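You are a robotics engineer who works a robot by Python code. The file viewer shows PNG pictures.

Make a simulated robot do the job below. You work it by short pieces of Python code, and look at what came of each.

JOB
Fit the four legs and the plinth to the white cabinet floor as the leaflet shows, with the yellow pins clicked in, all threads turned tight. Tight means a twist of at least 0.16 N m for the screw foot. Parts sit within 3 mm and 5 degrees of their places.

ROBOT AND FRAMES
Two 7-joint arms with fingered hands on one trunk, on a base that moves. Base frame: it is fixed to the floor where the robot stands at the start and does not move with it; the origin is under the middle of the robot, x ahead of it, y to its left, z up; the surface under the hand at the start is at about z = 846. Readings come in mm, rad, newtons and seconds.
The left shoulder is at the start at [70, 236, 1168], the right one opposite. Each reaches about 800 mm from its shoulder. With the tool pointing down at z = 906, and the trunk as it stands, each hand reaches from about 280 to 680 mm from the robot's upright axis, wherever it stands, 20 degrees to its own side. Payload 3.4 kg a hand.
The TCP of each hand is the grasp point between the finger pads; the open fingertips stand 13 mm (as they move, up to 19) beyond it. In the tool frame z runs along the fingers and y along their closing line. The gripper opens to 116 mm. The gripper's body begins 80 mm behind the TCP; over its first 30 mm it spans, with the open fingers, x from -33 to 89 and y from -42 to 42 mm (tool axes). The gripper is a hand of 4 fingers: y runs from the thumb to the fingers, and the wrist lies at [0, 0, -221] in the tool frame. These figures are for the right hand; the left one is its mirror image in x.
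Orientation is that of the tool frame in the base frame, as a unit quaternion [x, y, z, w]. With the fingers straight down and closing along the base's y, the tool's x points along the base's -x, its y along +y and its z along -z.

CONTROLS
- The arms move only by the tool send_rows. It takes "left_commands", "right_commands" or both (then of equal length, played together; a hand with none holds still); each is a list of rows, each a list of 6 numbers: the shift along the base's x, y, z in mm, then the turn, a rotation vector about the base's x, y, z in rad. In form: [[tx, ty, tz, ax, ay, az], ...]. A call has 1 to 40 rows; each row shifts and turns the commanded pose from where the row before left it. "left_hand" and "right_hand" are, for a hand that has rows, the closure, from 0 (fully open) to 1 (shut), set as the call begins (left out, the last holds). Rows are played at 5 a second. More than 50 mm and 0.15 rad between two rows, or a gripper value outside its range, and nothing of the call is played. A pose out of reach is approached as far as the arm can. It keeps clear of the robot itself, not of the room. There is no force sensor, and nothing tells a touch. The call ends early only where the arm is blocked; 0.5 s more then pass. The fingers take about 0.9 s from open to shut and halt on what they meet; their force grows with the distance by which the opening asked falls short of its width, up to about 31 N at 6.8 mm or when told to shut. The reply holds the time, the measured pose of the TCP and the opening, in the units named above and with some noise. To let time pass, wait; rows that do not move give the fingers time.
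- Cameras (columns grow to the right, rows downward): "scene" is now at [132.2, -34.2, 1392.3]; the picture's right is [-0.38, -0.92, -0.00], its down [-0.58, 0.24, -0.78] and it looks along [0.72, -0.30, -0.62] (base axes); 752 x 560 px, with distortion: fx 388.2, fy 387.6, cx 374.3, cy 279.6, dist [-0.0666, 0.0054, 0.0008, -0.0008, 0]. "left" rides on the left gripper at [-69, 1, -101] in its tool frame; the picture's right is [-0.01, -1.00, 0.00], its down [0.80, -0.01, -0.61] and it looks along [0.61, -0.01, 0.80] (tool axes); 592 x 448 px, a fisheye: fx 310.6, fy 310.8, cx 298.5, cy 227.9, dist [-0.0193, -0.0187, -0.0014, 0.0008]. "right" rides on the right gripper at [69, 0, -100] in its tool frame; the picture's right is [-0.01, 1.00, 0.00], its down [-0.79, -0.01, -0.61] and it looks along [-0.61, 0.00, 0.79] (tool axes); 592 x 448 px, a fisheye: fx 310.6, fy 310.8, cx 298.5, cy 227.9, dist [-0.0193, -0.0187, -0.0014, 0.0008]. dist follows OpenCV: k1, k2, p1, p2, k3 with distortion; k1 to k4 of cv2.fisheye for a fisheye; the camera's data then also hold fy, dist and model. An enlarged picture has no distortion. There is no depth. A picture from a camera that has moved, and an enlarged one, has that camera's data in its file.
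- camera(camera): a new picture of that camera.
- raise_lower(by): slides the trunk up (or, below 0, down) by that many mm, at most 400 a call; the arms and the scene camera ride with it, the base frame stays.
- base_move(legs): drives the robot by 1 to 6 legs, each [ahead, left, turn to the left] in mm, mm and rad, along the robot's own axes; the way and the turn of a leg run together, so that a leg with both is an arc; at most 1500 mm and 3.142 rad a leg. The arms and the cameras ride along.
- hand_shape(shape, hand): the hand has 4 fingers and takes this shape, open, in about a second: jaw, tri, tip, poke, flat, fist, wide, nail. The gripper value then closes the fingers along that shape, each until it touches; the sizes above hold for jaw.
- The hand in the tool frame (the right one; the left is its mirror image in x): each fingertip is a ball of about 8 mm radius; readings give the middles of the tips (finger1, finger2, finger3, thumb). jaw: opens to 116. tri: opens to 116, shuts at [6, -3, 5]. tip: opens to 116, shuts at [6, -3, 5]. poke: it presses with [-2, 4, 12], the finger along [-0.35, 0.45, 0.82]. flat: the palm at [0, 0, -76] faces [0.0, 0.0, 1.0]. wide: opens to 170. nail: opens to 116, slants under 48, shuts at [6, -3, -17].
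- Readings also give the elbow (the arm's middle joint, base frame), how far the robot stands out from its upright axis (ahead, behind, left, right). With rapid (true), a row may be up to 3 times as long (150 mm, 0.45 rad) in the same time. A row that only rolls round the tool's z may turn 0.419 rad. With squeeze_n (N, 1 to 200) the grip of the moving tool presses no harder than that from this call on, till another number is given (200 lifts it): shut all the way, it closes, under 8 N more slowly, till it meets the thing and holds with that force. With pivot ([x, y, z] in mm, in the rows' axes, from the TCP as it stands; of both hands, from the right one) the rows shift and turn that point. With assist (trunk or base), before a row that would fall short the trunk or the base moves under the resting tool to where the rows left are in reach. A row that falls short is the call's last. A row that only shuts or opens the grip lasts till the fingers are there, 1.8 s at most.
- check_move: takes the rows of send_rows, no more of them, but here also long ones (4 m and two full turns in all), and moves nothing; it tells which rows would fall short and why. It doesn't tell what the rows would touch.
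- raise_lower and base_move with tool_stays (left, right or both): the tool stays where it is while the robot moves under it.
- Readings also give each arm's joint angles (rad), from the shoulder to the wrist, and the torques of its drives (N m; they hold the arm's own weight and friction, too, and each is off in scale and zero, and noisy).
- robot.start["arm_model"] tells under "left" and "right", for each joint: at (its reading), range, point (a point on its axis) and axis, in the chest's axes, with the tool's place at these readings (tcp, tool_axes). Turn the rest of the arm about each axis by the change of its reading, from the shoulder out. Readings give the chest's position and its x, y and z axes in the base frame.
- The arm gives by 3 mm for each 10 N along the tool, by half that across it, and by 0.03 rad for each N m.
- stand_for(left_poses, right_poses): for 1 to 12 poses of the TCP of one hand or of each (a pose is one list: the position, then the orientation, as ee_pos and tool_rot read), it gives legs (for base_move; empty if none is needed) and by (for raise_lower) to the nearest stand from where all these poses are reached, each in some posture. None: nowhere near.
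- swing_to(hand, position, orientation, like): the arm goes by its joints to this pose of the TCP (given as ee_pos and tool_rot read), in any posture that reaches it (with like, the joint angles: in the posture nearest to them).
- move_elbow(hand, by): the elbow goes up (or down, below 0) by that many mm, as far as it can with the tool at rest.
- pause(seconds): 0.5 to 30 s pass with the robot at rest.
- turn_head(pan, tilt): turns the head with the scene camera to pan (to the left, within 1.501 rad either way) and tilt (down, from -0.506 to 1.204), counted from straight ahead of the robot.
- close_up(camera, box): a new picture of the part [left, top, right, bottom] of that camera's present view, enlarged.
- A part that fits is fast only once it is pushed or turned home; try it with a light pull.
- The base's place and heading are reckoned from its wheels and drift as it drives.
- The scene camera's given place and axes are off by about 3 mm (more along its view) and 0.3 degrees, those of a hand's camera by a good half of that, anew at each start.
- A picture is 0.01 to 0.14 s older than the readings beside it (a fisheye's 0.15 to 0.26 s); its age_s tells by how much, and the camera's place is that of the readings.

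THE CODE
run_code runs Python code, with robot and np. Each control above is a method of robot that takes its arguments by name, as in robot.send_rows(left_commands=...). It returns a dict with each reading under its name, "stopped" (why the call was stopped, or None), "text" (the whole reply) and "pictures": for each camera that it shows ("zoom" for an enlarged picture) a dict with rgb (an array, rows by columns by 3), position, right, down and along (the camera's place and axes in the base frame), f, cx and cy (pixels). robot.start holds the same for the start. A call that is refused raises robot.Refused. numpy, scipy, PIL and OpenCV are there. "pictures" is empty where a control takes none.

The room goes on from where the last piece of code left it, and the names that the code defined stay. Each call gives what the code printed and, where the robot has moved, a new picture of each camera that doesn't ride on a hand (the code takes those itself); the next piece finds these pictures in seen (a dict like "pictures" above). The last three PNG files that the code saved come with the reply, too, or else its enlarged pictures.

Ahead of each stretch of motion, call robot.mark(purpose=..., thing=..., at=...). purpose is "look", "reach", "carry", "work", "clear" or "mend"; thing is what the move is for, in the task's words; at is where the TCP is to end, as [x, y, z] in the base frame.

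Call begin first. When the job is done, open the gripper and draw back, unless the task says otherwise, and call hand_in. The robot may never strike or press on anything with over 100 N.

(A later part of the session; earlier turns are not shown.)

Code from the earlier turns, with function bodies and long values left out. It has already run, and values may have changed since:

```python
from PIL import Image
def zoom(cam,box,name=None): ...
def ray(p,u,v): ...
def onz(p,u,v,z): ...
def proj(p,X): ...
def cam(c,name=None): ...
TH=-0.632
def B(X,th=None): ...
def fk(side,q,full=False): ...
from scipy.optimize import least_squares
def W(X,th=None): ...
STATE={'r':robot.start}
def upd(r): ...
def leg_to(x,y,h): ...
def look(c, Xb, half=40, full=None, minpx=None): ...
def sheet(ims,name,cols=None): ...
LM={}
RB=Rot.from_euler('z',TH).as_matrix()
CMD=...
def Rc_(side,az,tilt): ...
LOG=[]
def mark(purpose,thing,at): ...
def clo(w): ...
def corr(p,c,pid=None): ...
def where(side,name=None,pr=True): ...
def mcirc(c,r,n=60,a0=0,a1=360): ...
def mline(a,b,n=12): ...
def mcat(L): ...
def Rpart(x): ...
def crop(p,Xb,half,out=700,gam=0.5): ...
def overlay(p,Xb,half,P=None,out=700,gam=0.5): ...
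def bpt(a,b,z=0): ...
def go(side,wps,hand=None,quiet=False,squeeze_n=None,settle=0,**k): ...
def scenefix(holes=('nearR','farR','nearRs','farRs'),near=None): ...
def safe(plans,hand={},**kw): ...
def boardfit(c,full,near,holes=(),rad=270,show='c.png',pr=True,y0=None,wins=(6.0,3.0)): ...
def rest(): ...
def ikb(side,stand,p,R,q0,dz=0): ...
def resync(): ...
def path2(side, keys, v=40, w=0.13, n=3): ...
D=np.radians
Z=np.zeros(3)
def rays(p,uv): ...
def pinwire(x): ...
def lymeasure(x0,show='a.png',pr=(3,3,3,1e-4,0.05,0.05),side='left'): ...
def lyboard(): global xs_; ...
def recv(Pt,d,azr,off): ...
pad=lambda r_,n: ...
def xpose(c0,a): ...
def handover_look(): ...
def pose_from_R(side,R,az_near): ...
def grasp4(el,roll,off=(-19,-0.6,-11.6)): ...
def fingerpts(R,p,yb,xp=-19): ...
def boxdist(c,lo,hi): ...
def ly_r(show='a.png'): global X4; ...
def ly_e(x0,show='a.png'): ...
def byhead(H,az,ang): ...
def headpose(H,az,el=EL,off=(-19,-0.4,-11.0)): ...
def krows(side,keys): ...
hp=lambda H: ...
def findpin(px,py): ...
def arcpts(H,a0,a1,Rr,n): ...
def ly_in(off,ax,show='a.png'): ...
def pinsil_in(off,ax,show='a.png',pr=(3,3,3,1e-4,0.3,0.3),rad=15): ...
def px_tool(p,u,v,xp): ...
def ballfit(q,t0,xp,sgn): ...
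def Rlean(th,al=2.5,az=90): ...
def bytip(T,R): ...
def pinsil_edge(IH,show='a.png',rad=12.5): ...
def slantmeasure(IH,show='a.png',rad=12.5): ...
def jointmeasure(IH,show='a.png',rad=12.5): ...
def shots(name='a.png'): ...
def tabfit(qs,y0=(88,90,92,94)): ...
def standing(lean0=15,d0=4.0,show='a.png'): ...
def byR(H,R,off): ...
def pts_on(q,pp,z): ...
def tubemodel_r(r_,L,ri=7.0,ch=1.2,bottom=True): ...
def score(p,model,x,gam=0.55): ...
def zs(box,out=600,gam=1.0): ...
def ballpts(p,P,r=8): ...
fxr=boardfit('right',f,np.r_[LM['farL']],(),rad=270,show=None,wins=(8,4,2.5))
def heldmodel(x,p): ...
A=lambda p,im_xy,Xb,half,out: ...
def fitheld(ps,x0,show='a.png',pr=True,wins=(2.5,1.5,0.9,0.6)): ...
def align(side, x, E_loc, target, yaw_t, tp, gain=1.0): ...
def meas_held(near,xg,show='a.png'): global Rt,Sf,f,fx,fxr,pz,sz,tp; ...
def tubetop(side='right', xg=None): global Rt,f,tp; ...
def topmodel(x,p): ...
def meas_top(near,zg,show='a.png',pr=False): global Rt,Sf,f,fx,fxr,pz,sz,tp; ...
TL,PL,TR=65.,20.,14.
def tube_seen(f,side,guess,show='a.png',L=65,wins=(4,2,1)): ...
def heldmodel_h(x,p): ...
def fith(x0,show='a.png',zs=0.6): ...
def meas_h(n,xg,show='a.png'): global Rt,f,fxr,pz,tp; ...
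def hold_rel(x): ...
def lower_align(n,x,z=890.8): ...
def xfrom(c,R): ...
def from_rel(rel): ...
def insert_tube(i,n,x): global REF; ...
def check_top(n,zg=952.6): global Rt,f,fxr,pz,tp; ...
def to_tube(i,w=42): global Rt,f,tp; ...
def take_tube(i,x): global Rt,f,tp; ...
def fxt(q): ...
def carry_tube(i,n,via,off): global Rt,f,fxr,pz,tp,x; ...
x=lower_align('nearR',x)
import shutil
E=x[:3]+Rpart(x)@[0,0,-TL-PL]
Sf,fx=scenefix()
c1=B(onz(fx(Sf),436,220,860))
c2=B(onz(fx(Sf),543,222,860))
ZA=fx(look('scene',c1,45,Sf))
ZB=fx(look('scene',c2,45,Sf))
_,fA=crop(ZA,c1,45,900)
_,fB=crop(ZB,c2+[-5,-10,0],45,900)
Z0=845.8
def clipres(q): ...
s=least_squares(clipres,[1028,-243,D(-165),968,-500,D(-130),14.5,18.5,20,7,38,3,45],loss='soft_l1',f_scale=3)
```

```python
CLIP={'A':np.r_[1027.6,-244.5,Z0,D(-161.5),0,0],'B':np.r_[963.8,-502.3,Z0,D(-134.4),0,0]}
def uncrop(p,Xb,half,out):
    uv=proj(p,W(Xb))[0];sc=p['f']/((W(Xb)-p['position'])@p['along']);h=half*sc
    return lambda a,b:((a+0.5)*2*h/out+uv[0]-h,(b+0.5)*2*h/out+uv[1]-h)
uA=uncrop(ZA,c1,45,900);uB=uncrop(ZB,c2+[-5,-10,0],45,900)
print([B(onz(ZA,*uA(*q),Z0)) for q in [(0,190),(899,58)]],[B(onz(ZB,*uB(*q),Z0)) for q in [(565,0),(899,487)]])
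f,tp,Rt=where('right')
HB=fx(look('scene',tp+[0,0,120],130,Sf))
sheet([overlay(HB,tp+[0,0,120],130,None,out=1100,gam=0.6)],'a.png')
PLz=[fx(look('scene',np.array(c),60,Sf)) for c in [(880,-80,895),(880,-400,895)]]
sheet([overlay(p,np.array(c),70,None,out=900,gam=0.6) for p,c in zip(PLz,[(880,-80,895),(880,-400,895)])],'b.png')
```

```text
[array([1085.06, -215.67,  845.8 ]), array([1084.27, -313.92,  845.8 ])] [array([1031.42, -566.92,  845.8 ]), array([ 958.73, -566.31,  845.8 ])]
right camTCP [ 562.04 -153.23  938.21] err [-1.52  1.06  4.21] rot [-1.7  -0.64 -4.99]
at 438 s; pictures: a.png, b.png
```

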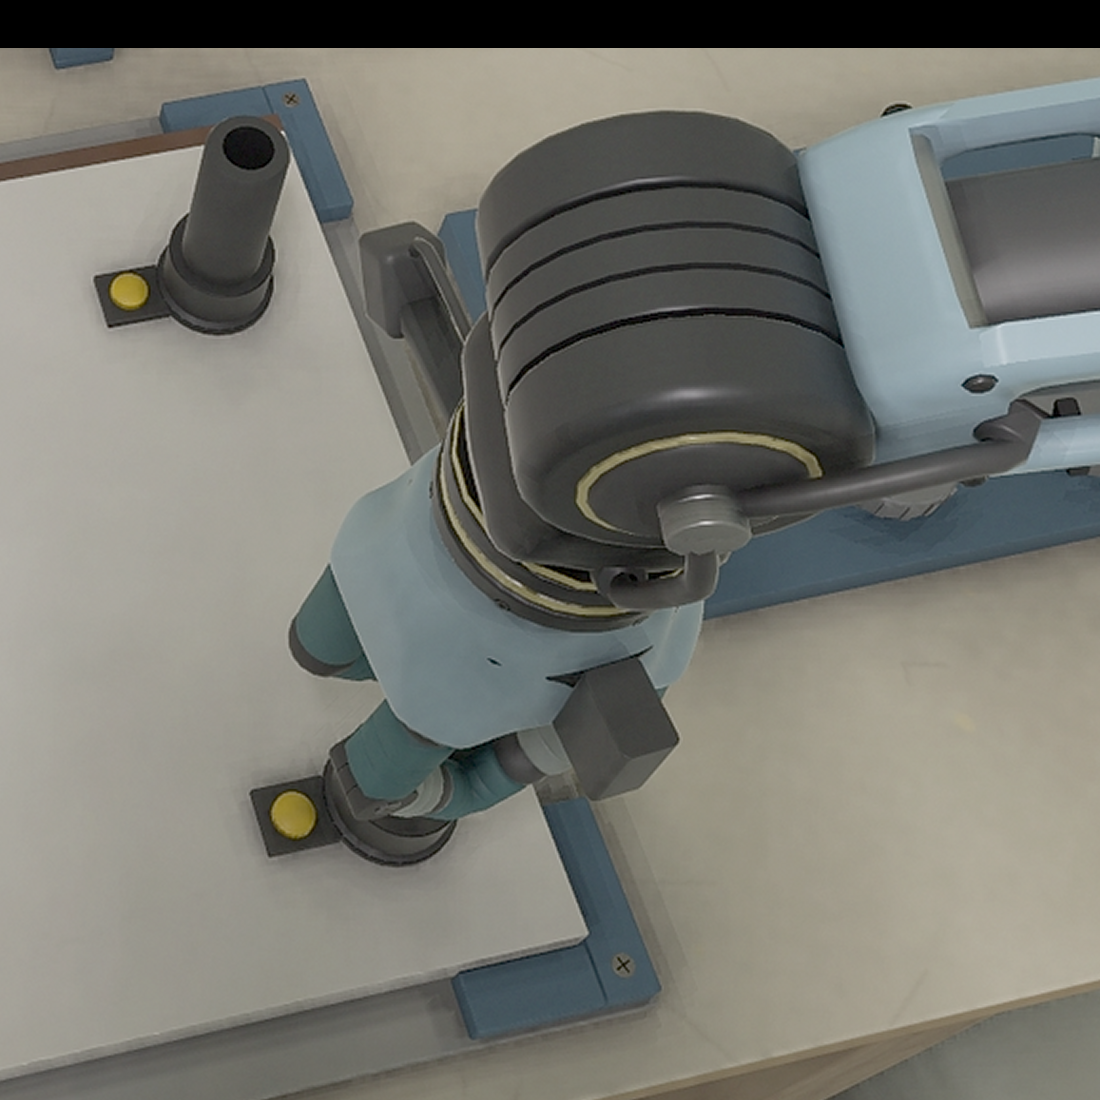

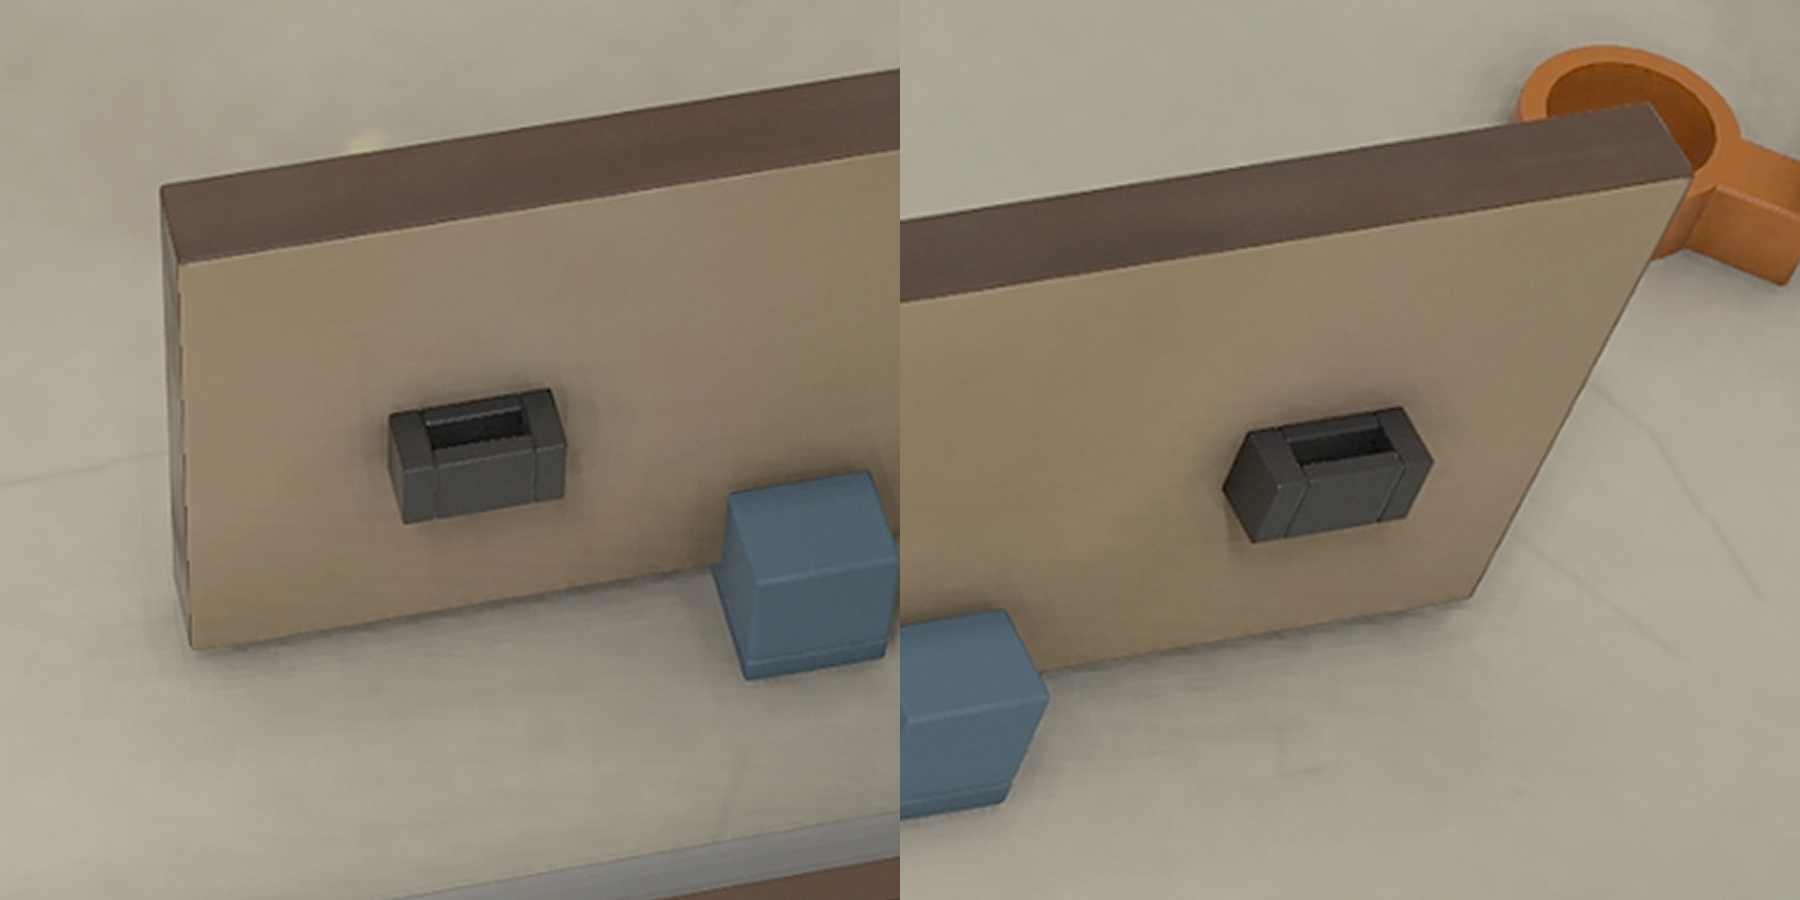

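```python
_,fL=crop(PLz[0],np.array((880,-80,895.)),70,900);_,fR=crop(PLz[1],np.array((880,-400,895.)),70,900)
def plres(q):
    u,v,z,ya,L,Hh,T,lw,ld,lt,lb,s0,s1,sw=q;S=155.
    xx=np.r_[u,v,z,ya,0,0];R=Rpart(xx)   # origin: near face, bottom middle
    a=[((T,L,Hh),(161,187)),((0,L,Hh),(181,264)),((0,L,0),(193,650)),((0,S+lw,lt),(390,413)),((0,S-lw,lt),(551,388)),((-ld,S-lw,lt),(568,443)),((-ld,S+lw,lt),(406,468)),((-ld,S+lw,lb),(404,524)),((-ld,S-lw,lb),(565,498)),
       ((-s0,S+sw,lt),(427,423)),((-s0,S-sw,lt),(521,408)),((-s1,S-sw,lt),(529,435)),((-s1,S+sw,lt),(432,451))]
    b=[((T,-L,Hh),(749,102)),((0,-L,Hh),(792,176)),((0,-L,0),(571,597)),((0,-S+lw,lt),(349,431)),((0,-S-lw,lt),(503,407)),((-ld,-S-lw,lt),(534,461)),((-ld,-S+lw,lt),(381,485)),((-ld,-S+lw,lb),(354,543)),((-ld,-S-lw,lb),(506,518)),((0,-S+lw,lb),(323,488))]
    return np.concatenate([(ff(np.array([m for m,n in P])@R.T+xx[:3])-np.array([n for m,n in P])).ravel() for ff,P in((fL,a),(fR,b))])
s=least_squares(plres,[880,-238,850,0,200,96,16,12,12,55,40,3,8,7.5]);print(np.round(s.x,2),np.degrees(s.x[3]),np.round(s.fun));PLQ=s.x
_,fH=crop(HB,tp+[0,0,120],130,1100)
def bres(q):
    x0,x1,w,z0,z1=q
    P=[((x0,-w,z0),(592,672)),((x0,w,z0),(640,658)),((x1,w,z0),(680,738)),((x1,-w,z0),(627,759)),((x1,-w,z1),(592,801)),((x1,w,z1),(640,788))]
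    return (fH(np.array([m for m,n in P])@Rt.T+tp-fxr.y[:3])-np.array([n for m,n in P])).ravel()
s=least_squares(bres,[-33,-55,7,-110,-85]);print(np.round(s.x,1),np.round(s.fun))
wr=tp+Rt@[0,0,-221]-fxr.y[:3];q=np.array(STATE['r']['right_joint angles']);t_,R_,P_,A_=fk('right',q,True);ax6=RB.T@np.array(STATE['r']['chest axes']).T@A_[5];print(ax6)
e1=np.cross(ax6,[0,0,1.]);e1/=np.linalg.norm(e1);e2=np.cross(ax6,e1)
P=np.array([wr+k*ax6+r_*(np.cos(t)*e1+np.sin(t)*e2) for k,r_ in[(-32,32),(32,32),(45*np.sign(-ax6[0]),7)] for t in np.linspace(0,6.28,60)])
sheet([overlay(HB,tp+[0,0,120],130,P,out=1100,gam=0.6)],'a.png')
```

```text
[ 881.87 -238.66  848.38   -0.01  199.31   98.47   15.42   12.68   11.49   54.65   41.05    3.17    8.56    7.54] -0.36389090312950056 [ 2. -1.  1.  0.  2.  1. -1. -0. -2. -1. -2.  1. -1.  3. -0. -0. -2. -1. -1.  0.  1. -0.  0. -0.  2. -0. -1.  1.  4.  1.  3.  1. -1. -1. -1. -2.  0. -1. -1.
  1. -1.  0. -1. -0. -1. -0.]
[ -31.1  -50.4    6.3 -122.2  -89.5] [-3.  1. -1.  1.  1.  2.  2. -4. -0.  1.  1. -1.]
[-0.97  0.24  0.02]
at 438 s; pictures: a.png
```

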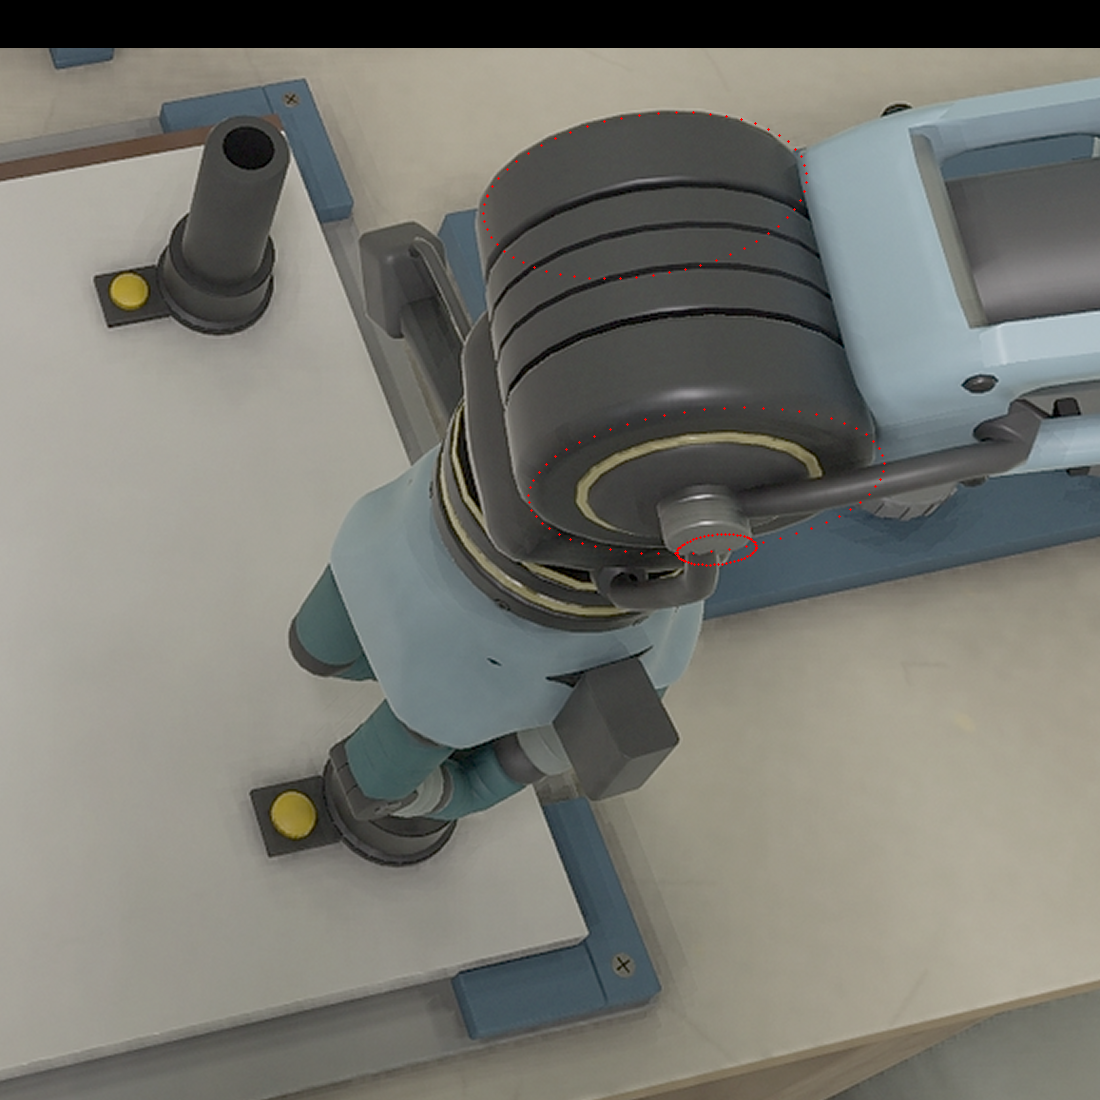

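```python
Image.fromarray((255*(f['rgb']/255.)**0.6).astype(np.uint8)).resize((1184,896),Image.BICUBIC).save('a.png')
def lean(dirdeg,deg):
    # wrist leans toward bench direction dirdeg
    a=D(dirdeg);return np.array([-np.sin(a),np.cos(a),0])*D(deg)
print(Rc_('right',0,lean(90,5))@[0,0,-221])
q0=np.array(STATE['r']['right_joint angles'])
poses={'Bh':([963.8,-502.3,960],410,lean(125,3.5)),'B':([963.8,-502.3,861],410,lean(125,3.5)),'fRh':([746,-153,985],185,Z),'fR':([746,-153,903],185,Z),'A':([1027.6,-244.5,861],195,lean(180,2)),'fLh':([747,157,985],356,Z),'fL':([747,157,903],356,Z)}
for st,dz in [((372,-44,D(25)),168),((372,-35,D(25)),140),((360,-50,D(30)),140),((385,-20,D(20)),120)]:
    print(st,dz)
    for k,(p,az,tl) in poses.items():
        qq=q0.copy();qq[6]=np.clip(D(20-90-(az-360)),-2.9,2.9)
        q,e,el,wd=ikb('right',st,p,Rc_('right',D(az),tl),qq,dz);print('  ',k,q,np.round(e,2),el,round(wd))
```

```text
[  0.    19.26 220.16]
(372, -44, np.float64(0.4363323129985824)) 168
   Bh [ 1.24  1.5  -1.79  1.1  -1.38  1.05 -2.44] 0.0 [ 685.88 -455.76 1317.4 ] 523
   B [ 0.8   1.22 -1.54  0.72 -1.22  0.89 -2.61] 0.0 [ 716.53 -414.85 1254.22] 560
   fRh [ 1.09  1.39 -1.62  2.41 -2.03  1.29  3.  ] 0.0 [ 705.09 -439.5  1301.95] 262
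   fR [ 0.75  1.26 -1.51  2.21 -2.23  1.17  3.  ] 0.0 [ 709.04 -423.94 1258.99] 311
   A [ 1.03  0.85 -1.56  0.84 -1.59  1.01  1.74] 0.0 [ 768.87 -324.84 1235.44] 550
   fLh [ 1.2   0.2  -1.55  1.51 -1.93  1.49  0.25] 0.0 [ 775.43 -144.65 1239.52] 460
   fL [ 1.04  0.15 -1.59  1.33 -2.06  1.36  0.17] 0.0 [ 752.7  -138.25 1199.85] 490
(372, -35, np.float64(0.4363323129985824)) 140
   Bh [ 1.32  1.55 -1.78  1.12 -1.42  1.13 -2.46] 0.0 [ 676.57 -453.27 1296.34] 519
   B [ 0.91  1.31 -1.64  0.82 -1.21  0.91 -2.59] 0.0 [ 710.89 -419.4  1248.13] 552
   fRh [ 1.32  1.47 -1.77  2.47 -1.94  1.32  2.97] 0.0 [ 694.28 -441.06 1291.45] 246
   fR [ 0.96  1.34 -1.67  2.3  -2.16  1.17  3.  ] 0.0 [ 707.81 -424.65 1257.2 ] 290
   A [ 1.09  0.94 -1.59  0.96 -1.58  1.05  1.77] 0.0 [ 766.95 -336.07 1225.68] 538
   fLh [ 1.26  0.25 -1.54  1.59 -1.87  1.53  0.28] 0.0 [ 784.16 -144.8  1227.33] 445
   fL [ 1.09  0.2  -1.58  1.44 -2.03  1.42  0.21] 0.0 [ 764.26 -141.45 1183.83] 471
(360, -50, np.float64(0.5235987755982988)) 140
   Bh [ 1.36  1.64 -1.85  1.14 -1.4   1.11 -2.45] 0.0 [ 678.43 -454.76 1301.22] 516
   B [ 0.89  1.39 -1.72  0.85 -1.1   0.86 -2.6 ] 0.0 [ 718.21 -419.1  1258.34] 550
   fRh [ 1.33  1.55 -1.78  2.48 -1.94  1.3   2.99] 0.0 [ 699.56 -440.38 1296.64] 243
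   fR [ 0.54  1.4  -1.24  2.31 -2.18  1.19  3.  ] 0.0 [ 707.96 -426.62 1253.13] 288
   A [ 1.08  1.04 -1.61  0.99 -1.54  1.02  1.79] 0.0 [ 771.59 -338.43 1232.11] 535
   fLh [ 1.27  0.33 -1.54  1.6  -1.85  1.51  0.3 ] 0.0 [ 788.82 -143.8  1232.3 ] 444
   fL [ 1.11  0.28 -1.57  1.45 -2.    1.4   0.23] 0.0 [ 769.93 -139.96 1189.12] 470
(385, -20, np.float64(0.3490658503988659)) 120
   Bh [ 1.35  1.48 -1.71  1.13 -1.48  1.21 -2.46] 0.0 [ 668.62 -454.08 1275.12] 519
   B [ 1.01  1.28 -1.63  0.86 -1.33  0.98 -2.56] 0.0 [ 699.64 -425.61 1233.02] 548
   fRh [ 1.36  1.42 -1.72  2.49 -1.88  1.38  2.94] 0.0 [ 683.91 -444.12 1271.8 ] 241
   fR [ 1.16  1.31 -1.81  2.34 -2.11  1.21  2.98] 0.0 [ 699.4  -428.81 1245.41] 280
   A [ 1.15  0.9  -1.59  1.   -1.62  1.1   1.78] 0.0 [ 761.35 -341.83 1211.16] 534
   fLh [ 1.29  0.17 -1.53  1.61 -1.85  1.57  0.28] 0.0 [ 783.48 -145.49 1214.68] 441
   fL [ 1.11  0.15 -1.57  1.49 -2.02  1.47  0.21] 0.0 [ 764.33 -144.13 1168.2 ] 464
at 438 s; pictures: a.png
```

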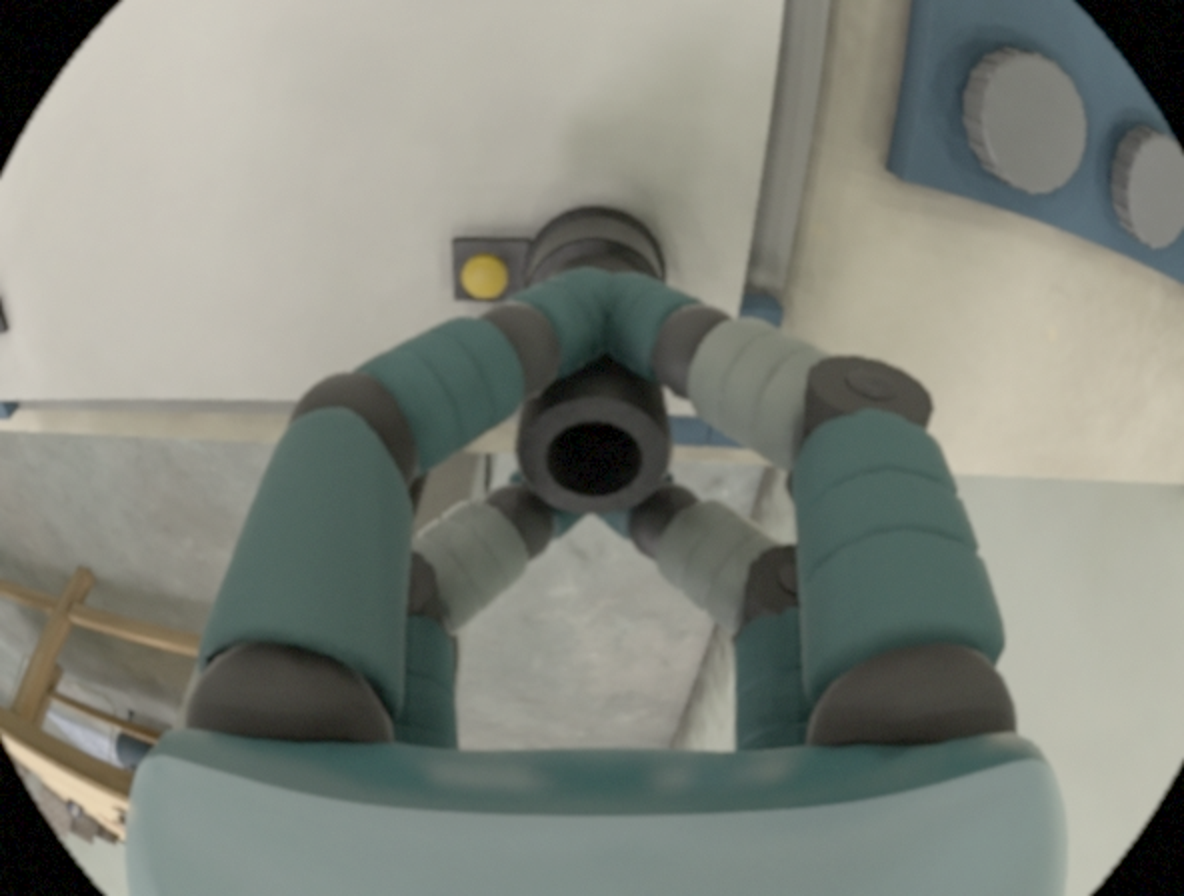

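```python
fc=corr(f,'right');zz=corr(zoom('right',[190,210,270,290]),'right')
Image.fromarray((255*(zz['rgb']/255.)**0.55).astype(np.uint8)).save('a.png');print(zz['rgb'].shape,B(fc['position']))
fl=cam('left');Image.fromarray((255*(fl['rgb']/255.)**0.6).astype(np.uint8)).save('b.png')
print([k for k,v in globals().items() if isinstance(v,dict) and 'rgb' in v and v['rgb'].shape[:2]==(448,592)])
```

```text
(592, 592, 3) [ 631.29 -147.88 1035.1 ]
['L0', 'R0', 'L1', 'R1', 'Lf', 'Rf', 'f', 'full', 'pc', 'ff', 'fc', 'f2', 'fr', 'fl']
at 438 s; pictures: a.png, b.png
```

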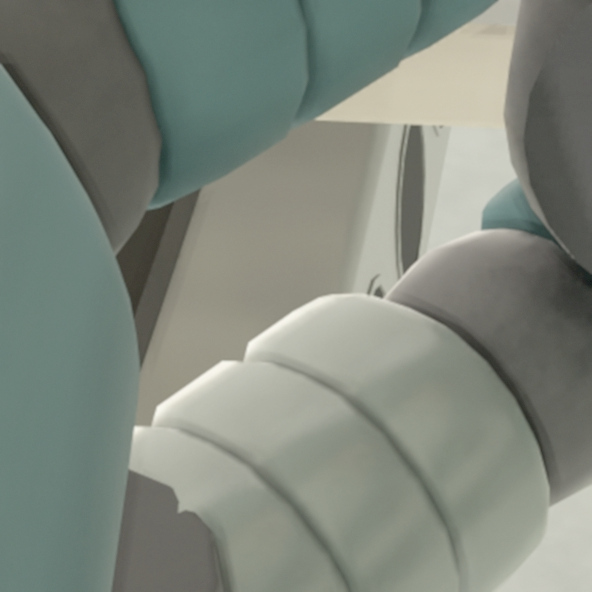

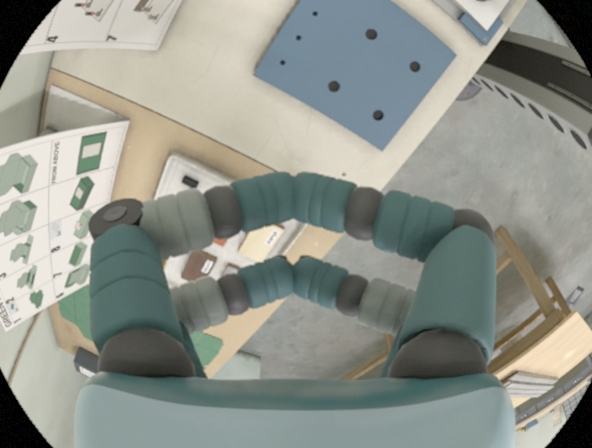

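```python
zl=corr(zoom('left',[470,20,590,140]),'left')
Image.fromarray((255*(zl['rgb']/255.)**0.5).astype(np.uint8)).resize((1184,1184)).save('a.png')
for px in [(170,210),(197,200),(378,150),(392,130),(449,130)]:
    d=RB.T@ray(zz,*px);o=B(zz['position']);print(px,[np.round(o+d*(u-o[0])/d[0]) for u in(350,300,250,200)])
```

```text
(170, 210) [array([350., -41., 715.]), array([300., -23., 659.]), array([250.,  -4., 602.]), array([200.,  15., 545.])]
(197, 200) [array([350., -46., 712.]), array([300., -28., 655.]), array([250., -10., 597.]), array([200.,   8., 540.])]
(378, 150) [array([350., -79., 694.]), array([300., -67., 634.]), array([250., -55., 573.]), array([200., -43., 512.])]
(392, 130) [array([350., -81., 687.]), array([300., -69., 626.]), array([250., -58., 564.]), array([200., -46., 502.])]
(449, 130) [array([350., -93., 687.]), array([300., -83., 625.]), array([250., -74., 563.]), array([200., -64., 501.])]
at 438 s; pictures: a.png
```

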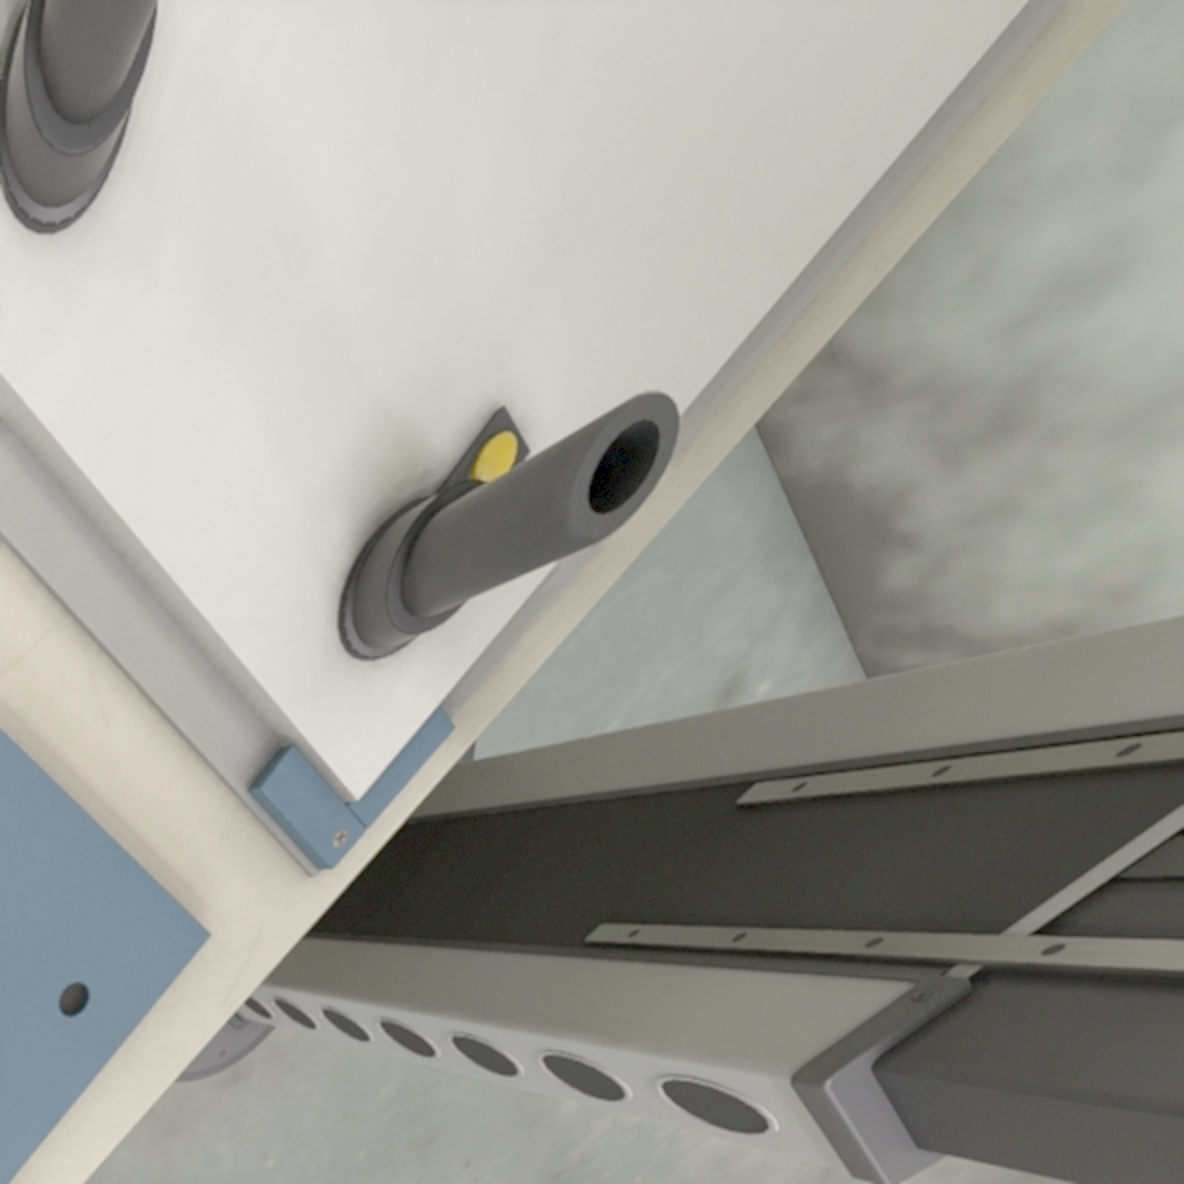

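```python
o=B(zl['position'])
def bear(px): d=RB.T@ray(zl,px[0]/2,px[1]/2);return d[1]/d[0]
for a,b in [((700,957),(700,785)),((700,1050),(700,712))]:
    ka,kb=bear(a),bear(b);du=(2*54-2*o[1])/(ka+kb);print('u',o[0]+du,'ahead of axis',o[0]+du-284,'half width',o[1]+ka*du-54)
```

```text
u 226.07767956988647 ahead of axis -57.92232043011353 half width 51.6614646854664
u 226.99862337530965 ahead of axis -57.00137662469035 half width 100.85723256304198
at 438 s; pictures: none, as the robot has not moved
```

```python
c=CMD['right']['p']
mark('clear','black tube 4',[c[0]+30,c[1],1020])
go('right',[c+[0,0,5]],hand=clo(34),n=3,ease=False,quiet=True)
pl=path2('right',[(np.array([c[0],c[1],975]),D(363.9),Z),(np.array([c[0]+25,c[1]-15,1020]),D(335),Z),(np.array([640,-215,1030.]),D(290),Z)],v=35,w=0.145)
safe({'right':pl})
mark('reach','orange clip behind the plinth',[1027.6,-244.5,861])
S1=W([375,-55,0]);leg=leg_to(S1[0],S1[1],TH+D(26));print(leg)
r=upd(robot.base_move(legs=[leg]));print(r['robot x, y, heading'],B([*r['robot x, y, heading'][:2],0]),np.degrees(r['robot x, y, heading'][2]-TH),r['text'][-300:])
resync()
r=upd(robot.turn_head(pan=-0.70,tilt=0.95))
```

```text
right t 442.6 cmd [ 640. -215. 1030.] az290.0 err [0.34 0.94 2.  ] rot(mrad) [4.99 2.67 1.94] w 34.7 
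   q [ 1.42  1.33 -1.7   2.27 -1.78  1.37  0.61] tq [ 7.28  1.73  5.12  0.81 -0.19  0.01 -0.04] elbow [ 443.53 -441.57 1317.2 ]
[64.4417183719282, -127.9970304704621, 0.4527856055185257]
[264.2, -263.1, -0.175] [368.6 -56.2   0. ] 26.184171237478623 320.8]
trunk travel left (down, up): [-842.0, 98.0]
robot x, y, heading: [264.2, -263.1, -0.175]
stands out: [474.0, 263.0, 569.0, 561.0]
chest position: [271.7, -263.5, 1335.8]
chest axes: [[0.9842, -0.1771, -0.0024], [0.1771, 0.9842, 0.0004], [0.0023, -0.0008, 1.0]]
head pan, tilt: [-0.201, 0.948]
left [ 572.21  463.33 1171.6 ] -33.67926487087571 [-0.  0.  0.]
right [ 809.27 -135.86 1030.2 ] 316.3504236694282 [ 0.  0. -0.]
at 446 s; pictures: scene
```

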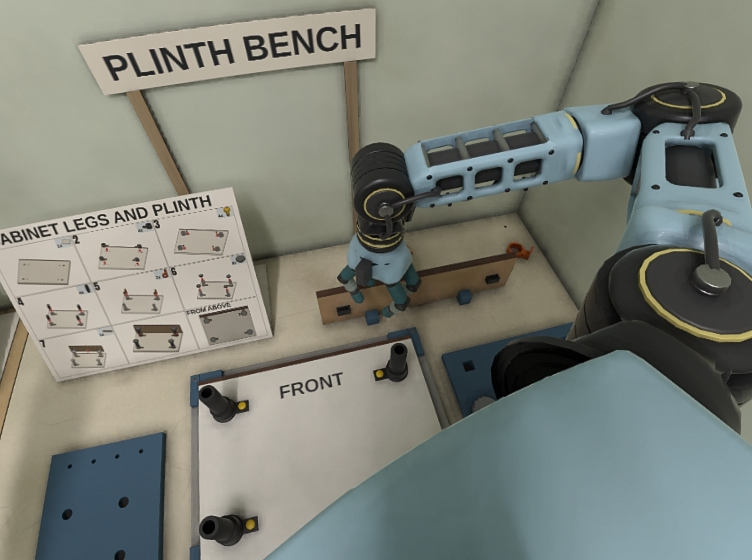

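```python
Sf=cam('scene');fx=boardfit('scene',Sf,bpt(60,40),(),rad=260,show='c.png',wins=(10,6,3))
CR=dict(Ri=14.3,Ro=18.4,H=15.6,w=6.6,Lo=34.5,t=3.0,Ht=35.3)
def clipwire():
    c=CR;xj=np.sqrt(c['Ro']**2-c['w']**2);L=[mcirc((0,0,c['H']),c['Ri'],50),mcirc((0,0,c['H']),c['Ro'],50,22,338),mcirc((0,0,0),c['Ro'],40,22,338)]
    for s in(1,-1):
        y=s*c['w'];L+=[mline((xj,y,c['H']),(c['Lo'],y,c['H']),8),mline((xj,y,0),(c['Lo'],y,0),8),mline((c['Lo'],y,0),(c['Lo'],y,c['Ht']),14),mline((c['Lo']-c['t'],y,c['H']),(c['Lo']-c['t'],y,c['Ht']),8)]
    for xx,z in[(c['Lo'],c['Ht']),(c['Lo']-c['t'],c['Ht']),(c['Lo'],0)]: L.append(mline((xx,-c['w'],z),(xx,c['w'],z),8))
    return mcat(L)
ZB2=fx(look('scene',CLIP['B'][:3],45,Sf))
x=CLIP['B'];sheet([overlay(ZB2,x[:3]+[-5,-8,15],45,clipwire()[0]@Rpart(x).T+x[:3],out=800,gam=0.7)],'a.png')
print(fx.y)
```

```text
scene board seen off by [-0.06 -1.82 -0.47] mrad [-2.64  0.34 -0.18] n(u,v) 121 156 of 277 med mm 0.01 
[-0.06 -1.82 -0.47 -0.    0.   -0.  ]
at 446 s; pictures: c.png, a.png
```

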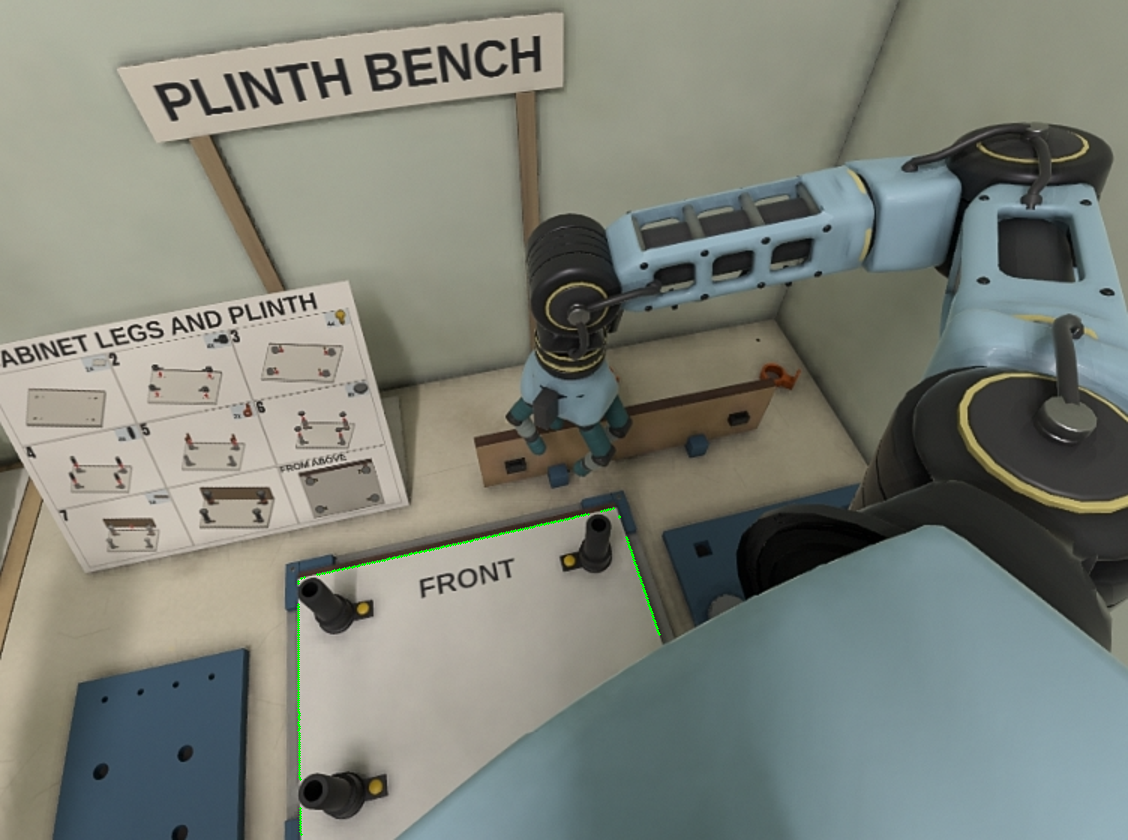

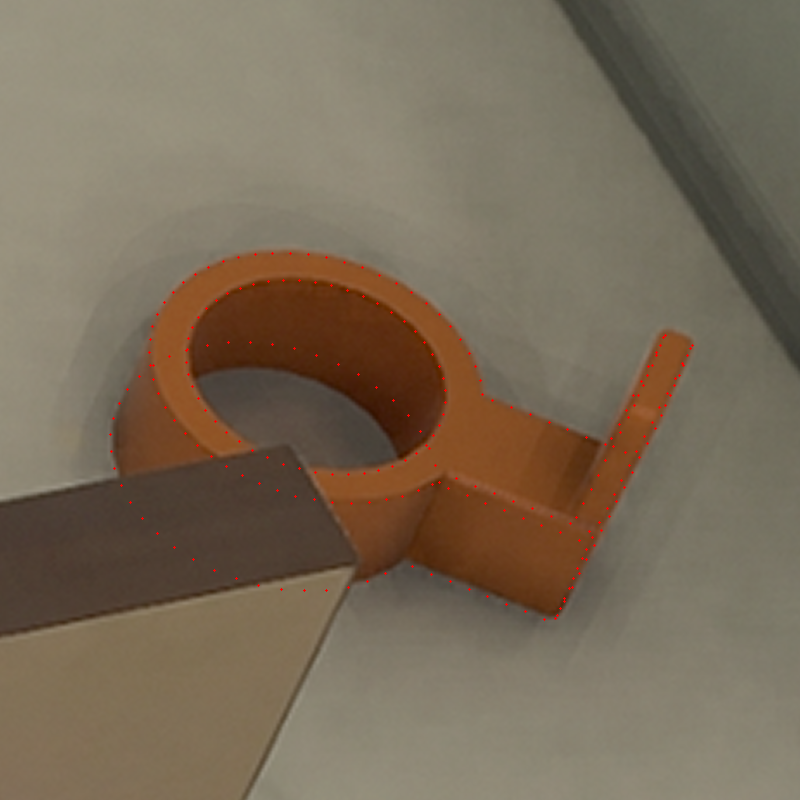

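```python
A_=CLIP['A'][:3]
pl=path2('right',[(np.array([975,-222,1010.]),D(203),lean(180,1.5)),(np.array([1015,-243,955.]),D(196),lean(180,2)),(np.array([1024,-245.5,900.]),D(196),lean(180,2))],v=35,w=0.147)
print(len(pl[0]));r=safe({'right':pl},{'right':clo(34)});rest()
f,tp,Rt=where('right','b.png');print(STATE['r']['right_fingertips'])
pz=corr(look('right',A_+[0,0,12],50,f),'right');x=CLIP['A']
sheet([overlay(pz,x[:3]+[-5,-2,15],50,clipwire()[0]@Rpart(x).T+x[:3],out=800,gam=0.7)],'a.png')
```

```text
26
right t 451.8 cmd [1024.  -245.5  900. ] az196.0 err [ 1.31 -1.25  1.3 ] rot(mrad) [-0.3   3.61  3.05] w 34.7 
   q [ 1.13  1.01 -1.63  1.09 -1.6   1.06  1.84] tq [10.07  4.36  4.41 -0.78 -0.1  -0.1   0.  ] elbow [ 769.83 -359.94 1262.3 ]
right camTCP [1026.47 -245.3   900.9 ] err [2.47 0.2  0.9 ] rot [-0.84  2.83  5.53]
[[19.2, 25.2, 4.9], [-19.2, 25.2, 4.2], [-19.4, -24.9, 5.2], [19.1, -24.9, 5.2]]
at 452 s; pictures: scene, b.png, a.png
```

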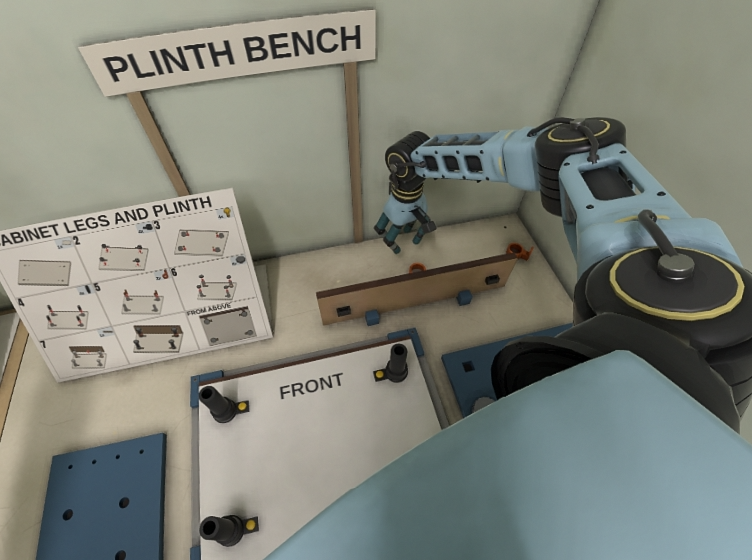

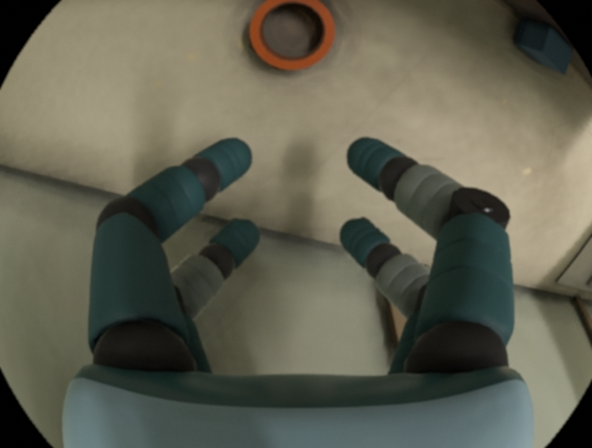

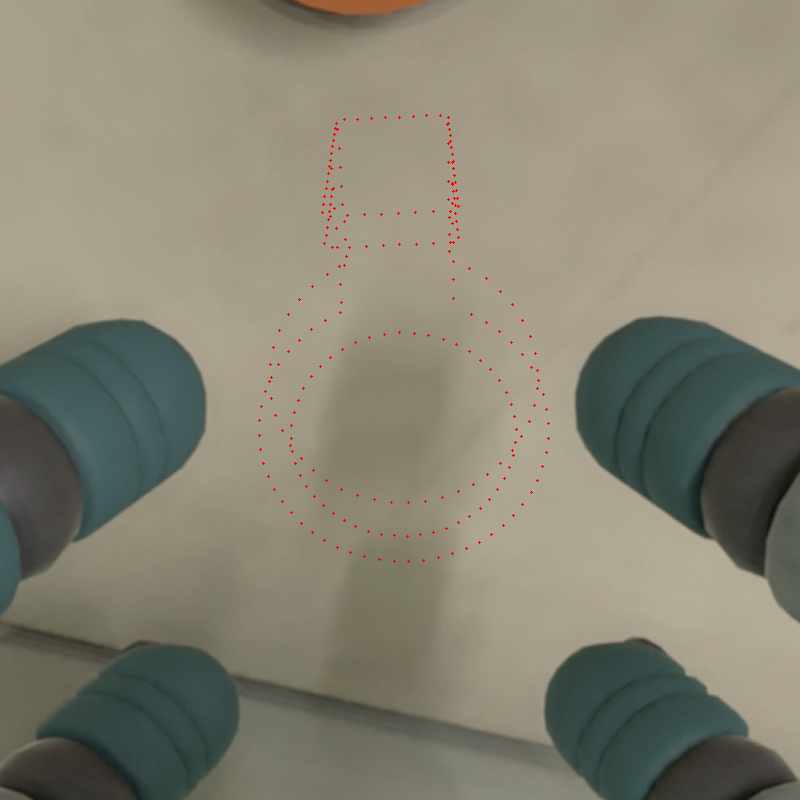

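```python
Sf_old=Sf;fx_old=fx
Sf=cam('scene');fx=boardfit('scene',Sf,bpt(60,40),(),rad=260,show=None,wins=(10,6,3))
fc=corr(f,'right')
print('hand',B(onz(fc,291,33,Z0+15.6)),'scene',B(onz(fx(Sf),418,267,Z0+15.6)),'old place px',proj(fx(Sf),W(CLIP['A'][:3]+[0,0,15])))
cn=B(onz(fc,291,33,Z0+15.6))
pz=corr(look('right',cn,50,f),'right');sz=fx(look('scene',cn,50,Sf))
old=Image.fromarray(Sf_old['rgb'].astype(np.uint8)).crop((370,220,450,300)).resize((600,600),Image.BICUBIC)
sheet([overlay(pz,cn,50,None,out=600,gam=0.7),overlay(sz,cn,80,None,out=600,gam=0.7),old],'a.png')
print(LOG[-1][2]['text'])
```

```text
scene board seen off by [-0.23 -1.89 -0.4 ] mrad [-2.56  0.49  0.12] n(u,v) 122 159 of 281 med mm 0.01 
hand [ 966.65 -267.19  861.4 ] scene [ 968.72 -266.93  861.4 ] old place px [[400.57 249.22]]
clock: 451.8
left_ee_pos: [735.5, 36.1, 1171.2]
left_tool_rot: [0.573, 0.82, 0.0, -0.001]
left_grip_width: 0.1
left_shape: nail
left_fingertips: [[-19.4, 4.0, -18.4], [19.1, 5.9, -17.9], [19.0, -5.5, -17.4], [-18.9, -4.1, -18.1]]
left_joint angles: [2.244, 1.438, -2.11, 1.983, -1.445, 1.656, -2.087]
left_joint torques: [6.34, -6.37, 6.08, -0.84, -0.02, 0.09, 0.12]
left_elbow: [482.9, 213.0, 1363.5]
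right_ee_pos: [681.5, -804.8, 901.3]
right_tool_rot: [0.174, 0.985, -0.007, 0.014]
right_grip_width: 34.7
right_shape: jaw
right_fingertips: [[19.2, 25.2, 4.9], [-19.2, 25.2, 4.2], [-19.4, -24.9, 5.2], [19.1, -24.9, 5.2]]
right_joint angles: [1.134, 1.011, -1.627, 1.093, -1.604, 1.059, 1.841]
right_joint torques: [10.07, 4.36, 4.41, -0.78, -0.1, -0.1, 0.0]
right_elbow: [408.5, -745.2, 1262.3]
right joints allow a turn about the tool's z of: [1.047, -4.712]
trunk travel left (down, up): [-842.0, 98.0]
robot x, y, heading: [264.2, -263.2, -0.175]
stands out: [539.0, 263.0, 569.0, 525.0]
chest position: [272.4, -263.2, 1338.2]
chest axes: [[0.9842, -0.1771, -0.0023], [0.1771, 0.9842, 0.0], [0.0023, -0.0005, 1.0]]
head pan, tilt: [-0.702, 0.948]
at 452 s; pictures: a.png
```

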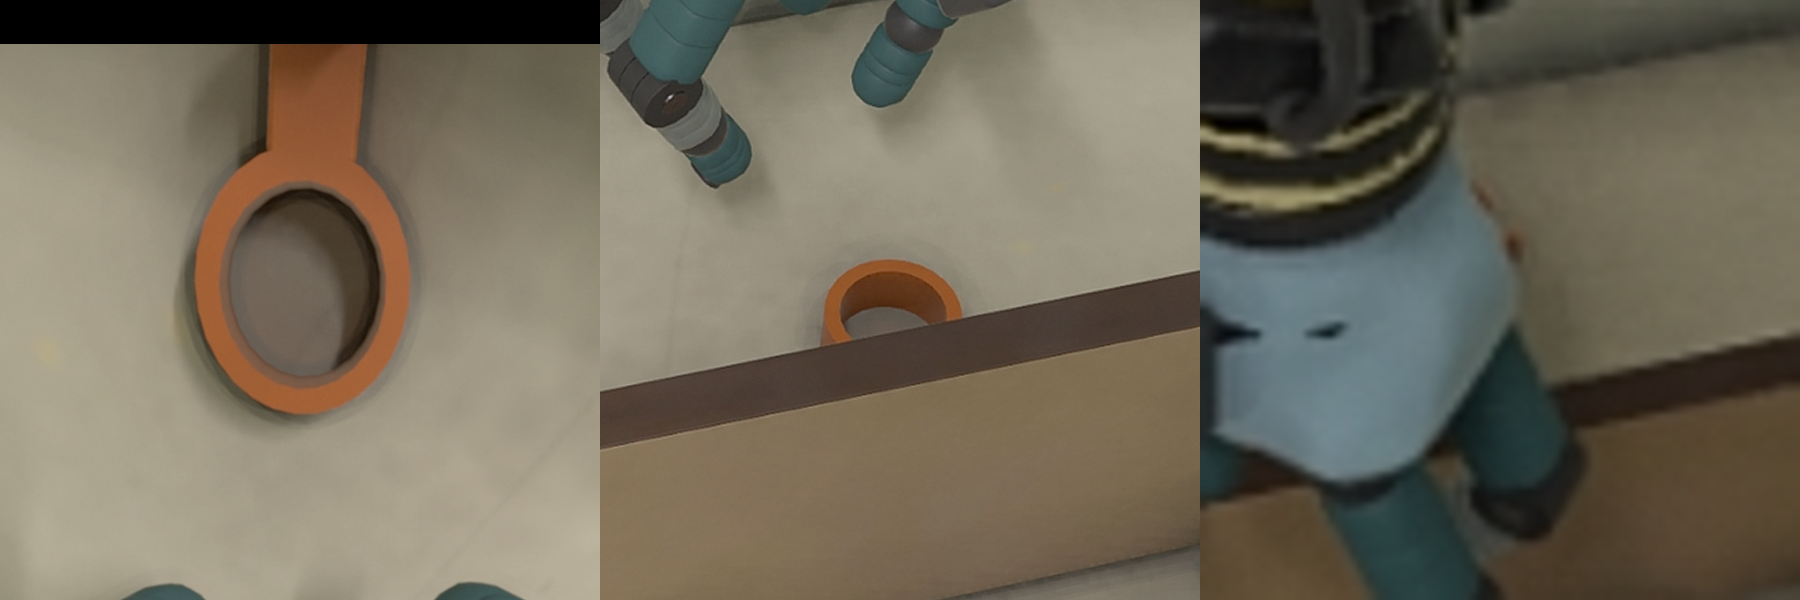

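```python
def cambox(a,b,d0,d1):
    c=np.array([69,0,-100.]);al=np.array([-0.61,0,0.79]);up=np.array([0.79,0,0.61]);P=[]
    C=lambda i,j,k:c+i*a*up+j*b*np.array([0,1.,0])+al*(d0 if k else d1)
    for i in(1,-1):
        for j in(1,-1): P+=list(mline(C(i,j,0),C(i,j,1),8)[0])
        for k in(0,1): P+=list(mline(C(i,1,k),C(i,-1,k),8)[0])+list(mline(C(1,i,k),C(-1,i,k),8)[0])
    return np.array(P)
cc=tp+Rt@[69,0,-100];sz=fx(look('scene',cc,50,Sf))
Pb=cambox(12,12,0,-20)@Rt.T+tp-[1,0,0]
lr=LOG[-3][2] if False else None
tpH=np.array([562.04,-153.23,938.21])-[2.1,0.95,-0.2];RtH=Rc_('right',D(363.6),np.array([-0.001,-0.0246,0]))
print([ (l[0],np.degrees(l[1]['az']),l[1]['tilt']) for l in LOG[-5:]])
RtH=Rc_('right',LOG[-4][1]['az'],LOG[-4][1]['tilt']);cH=tpH+RtH@[69,0,-100]
sheet([overlay(sz,cc,45,Pb,out=700,gam=0.6),overlay(HB,cH,45,cambox(12,12,0,-20)@RtH.T+tpH,out=700,gam=0.6)],'a.png')
```

```text
[('right', np.float64(363.9191417364394), array([-0.  ,  0.02,  0.  ])), ('right', np.float64(363.9191417364394), array([-0.  ,  0.02,  0.  ])), ('right', np.float64(363.9191417364394), array([-0.  ,  0.02,  0.  ])), ('right', np.float64(290.0), array([0., 0., 0.])), ('right', np.float64(196.0), array([-0.  , -0.03,  0.  ]))]
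at 452 s; pictures: a.png
```

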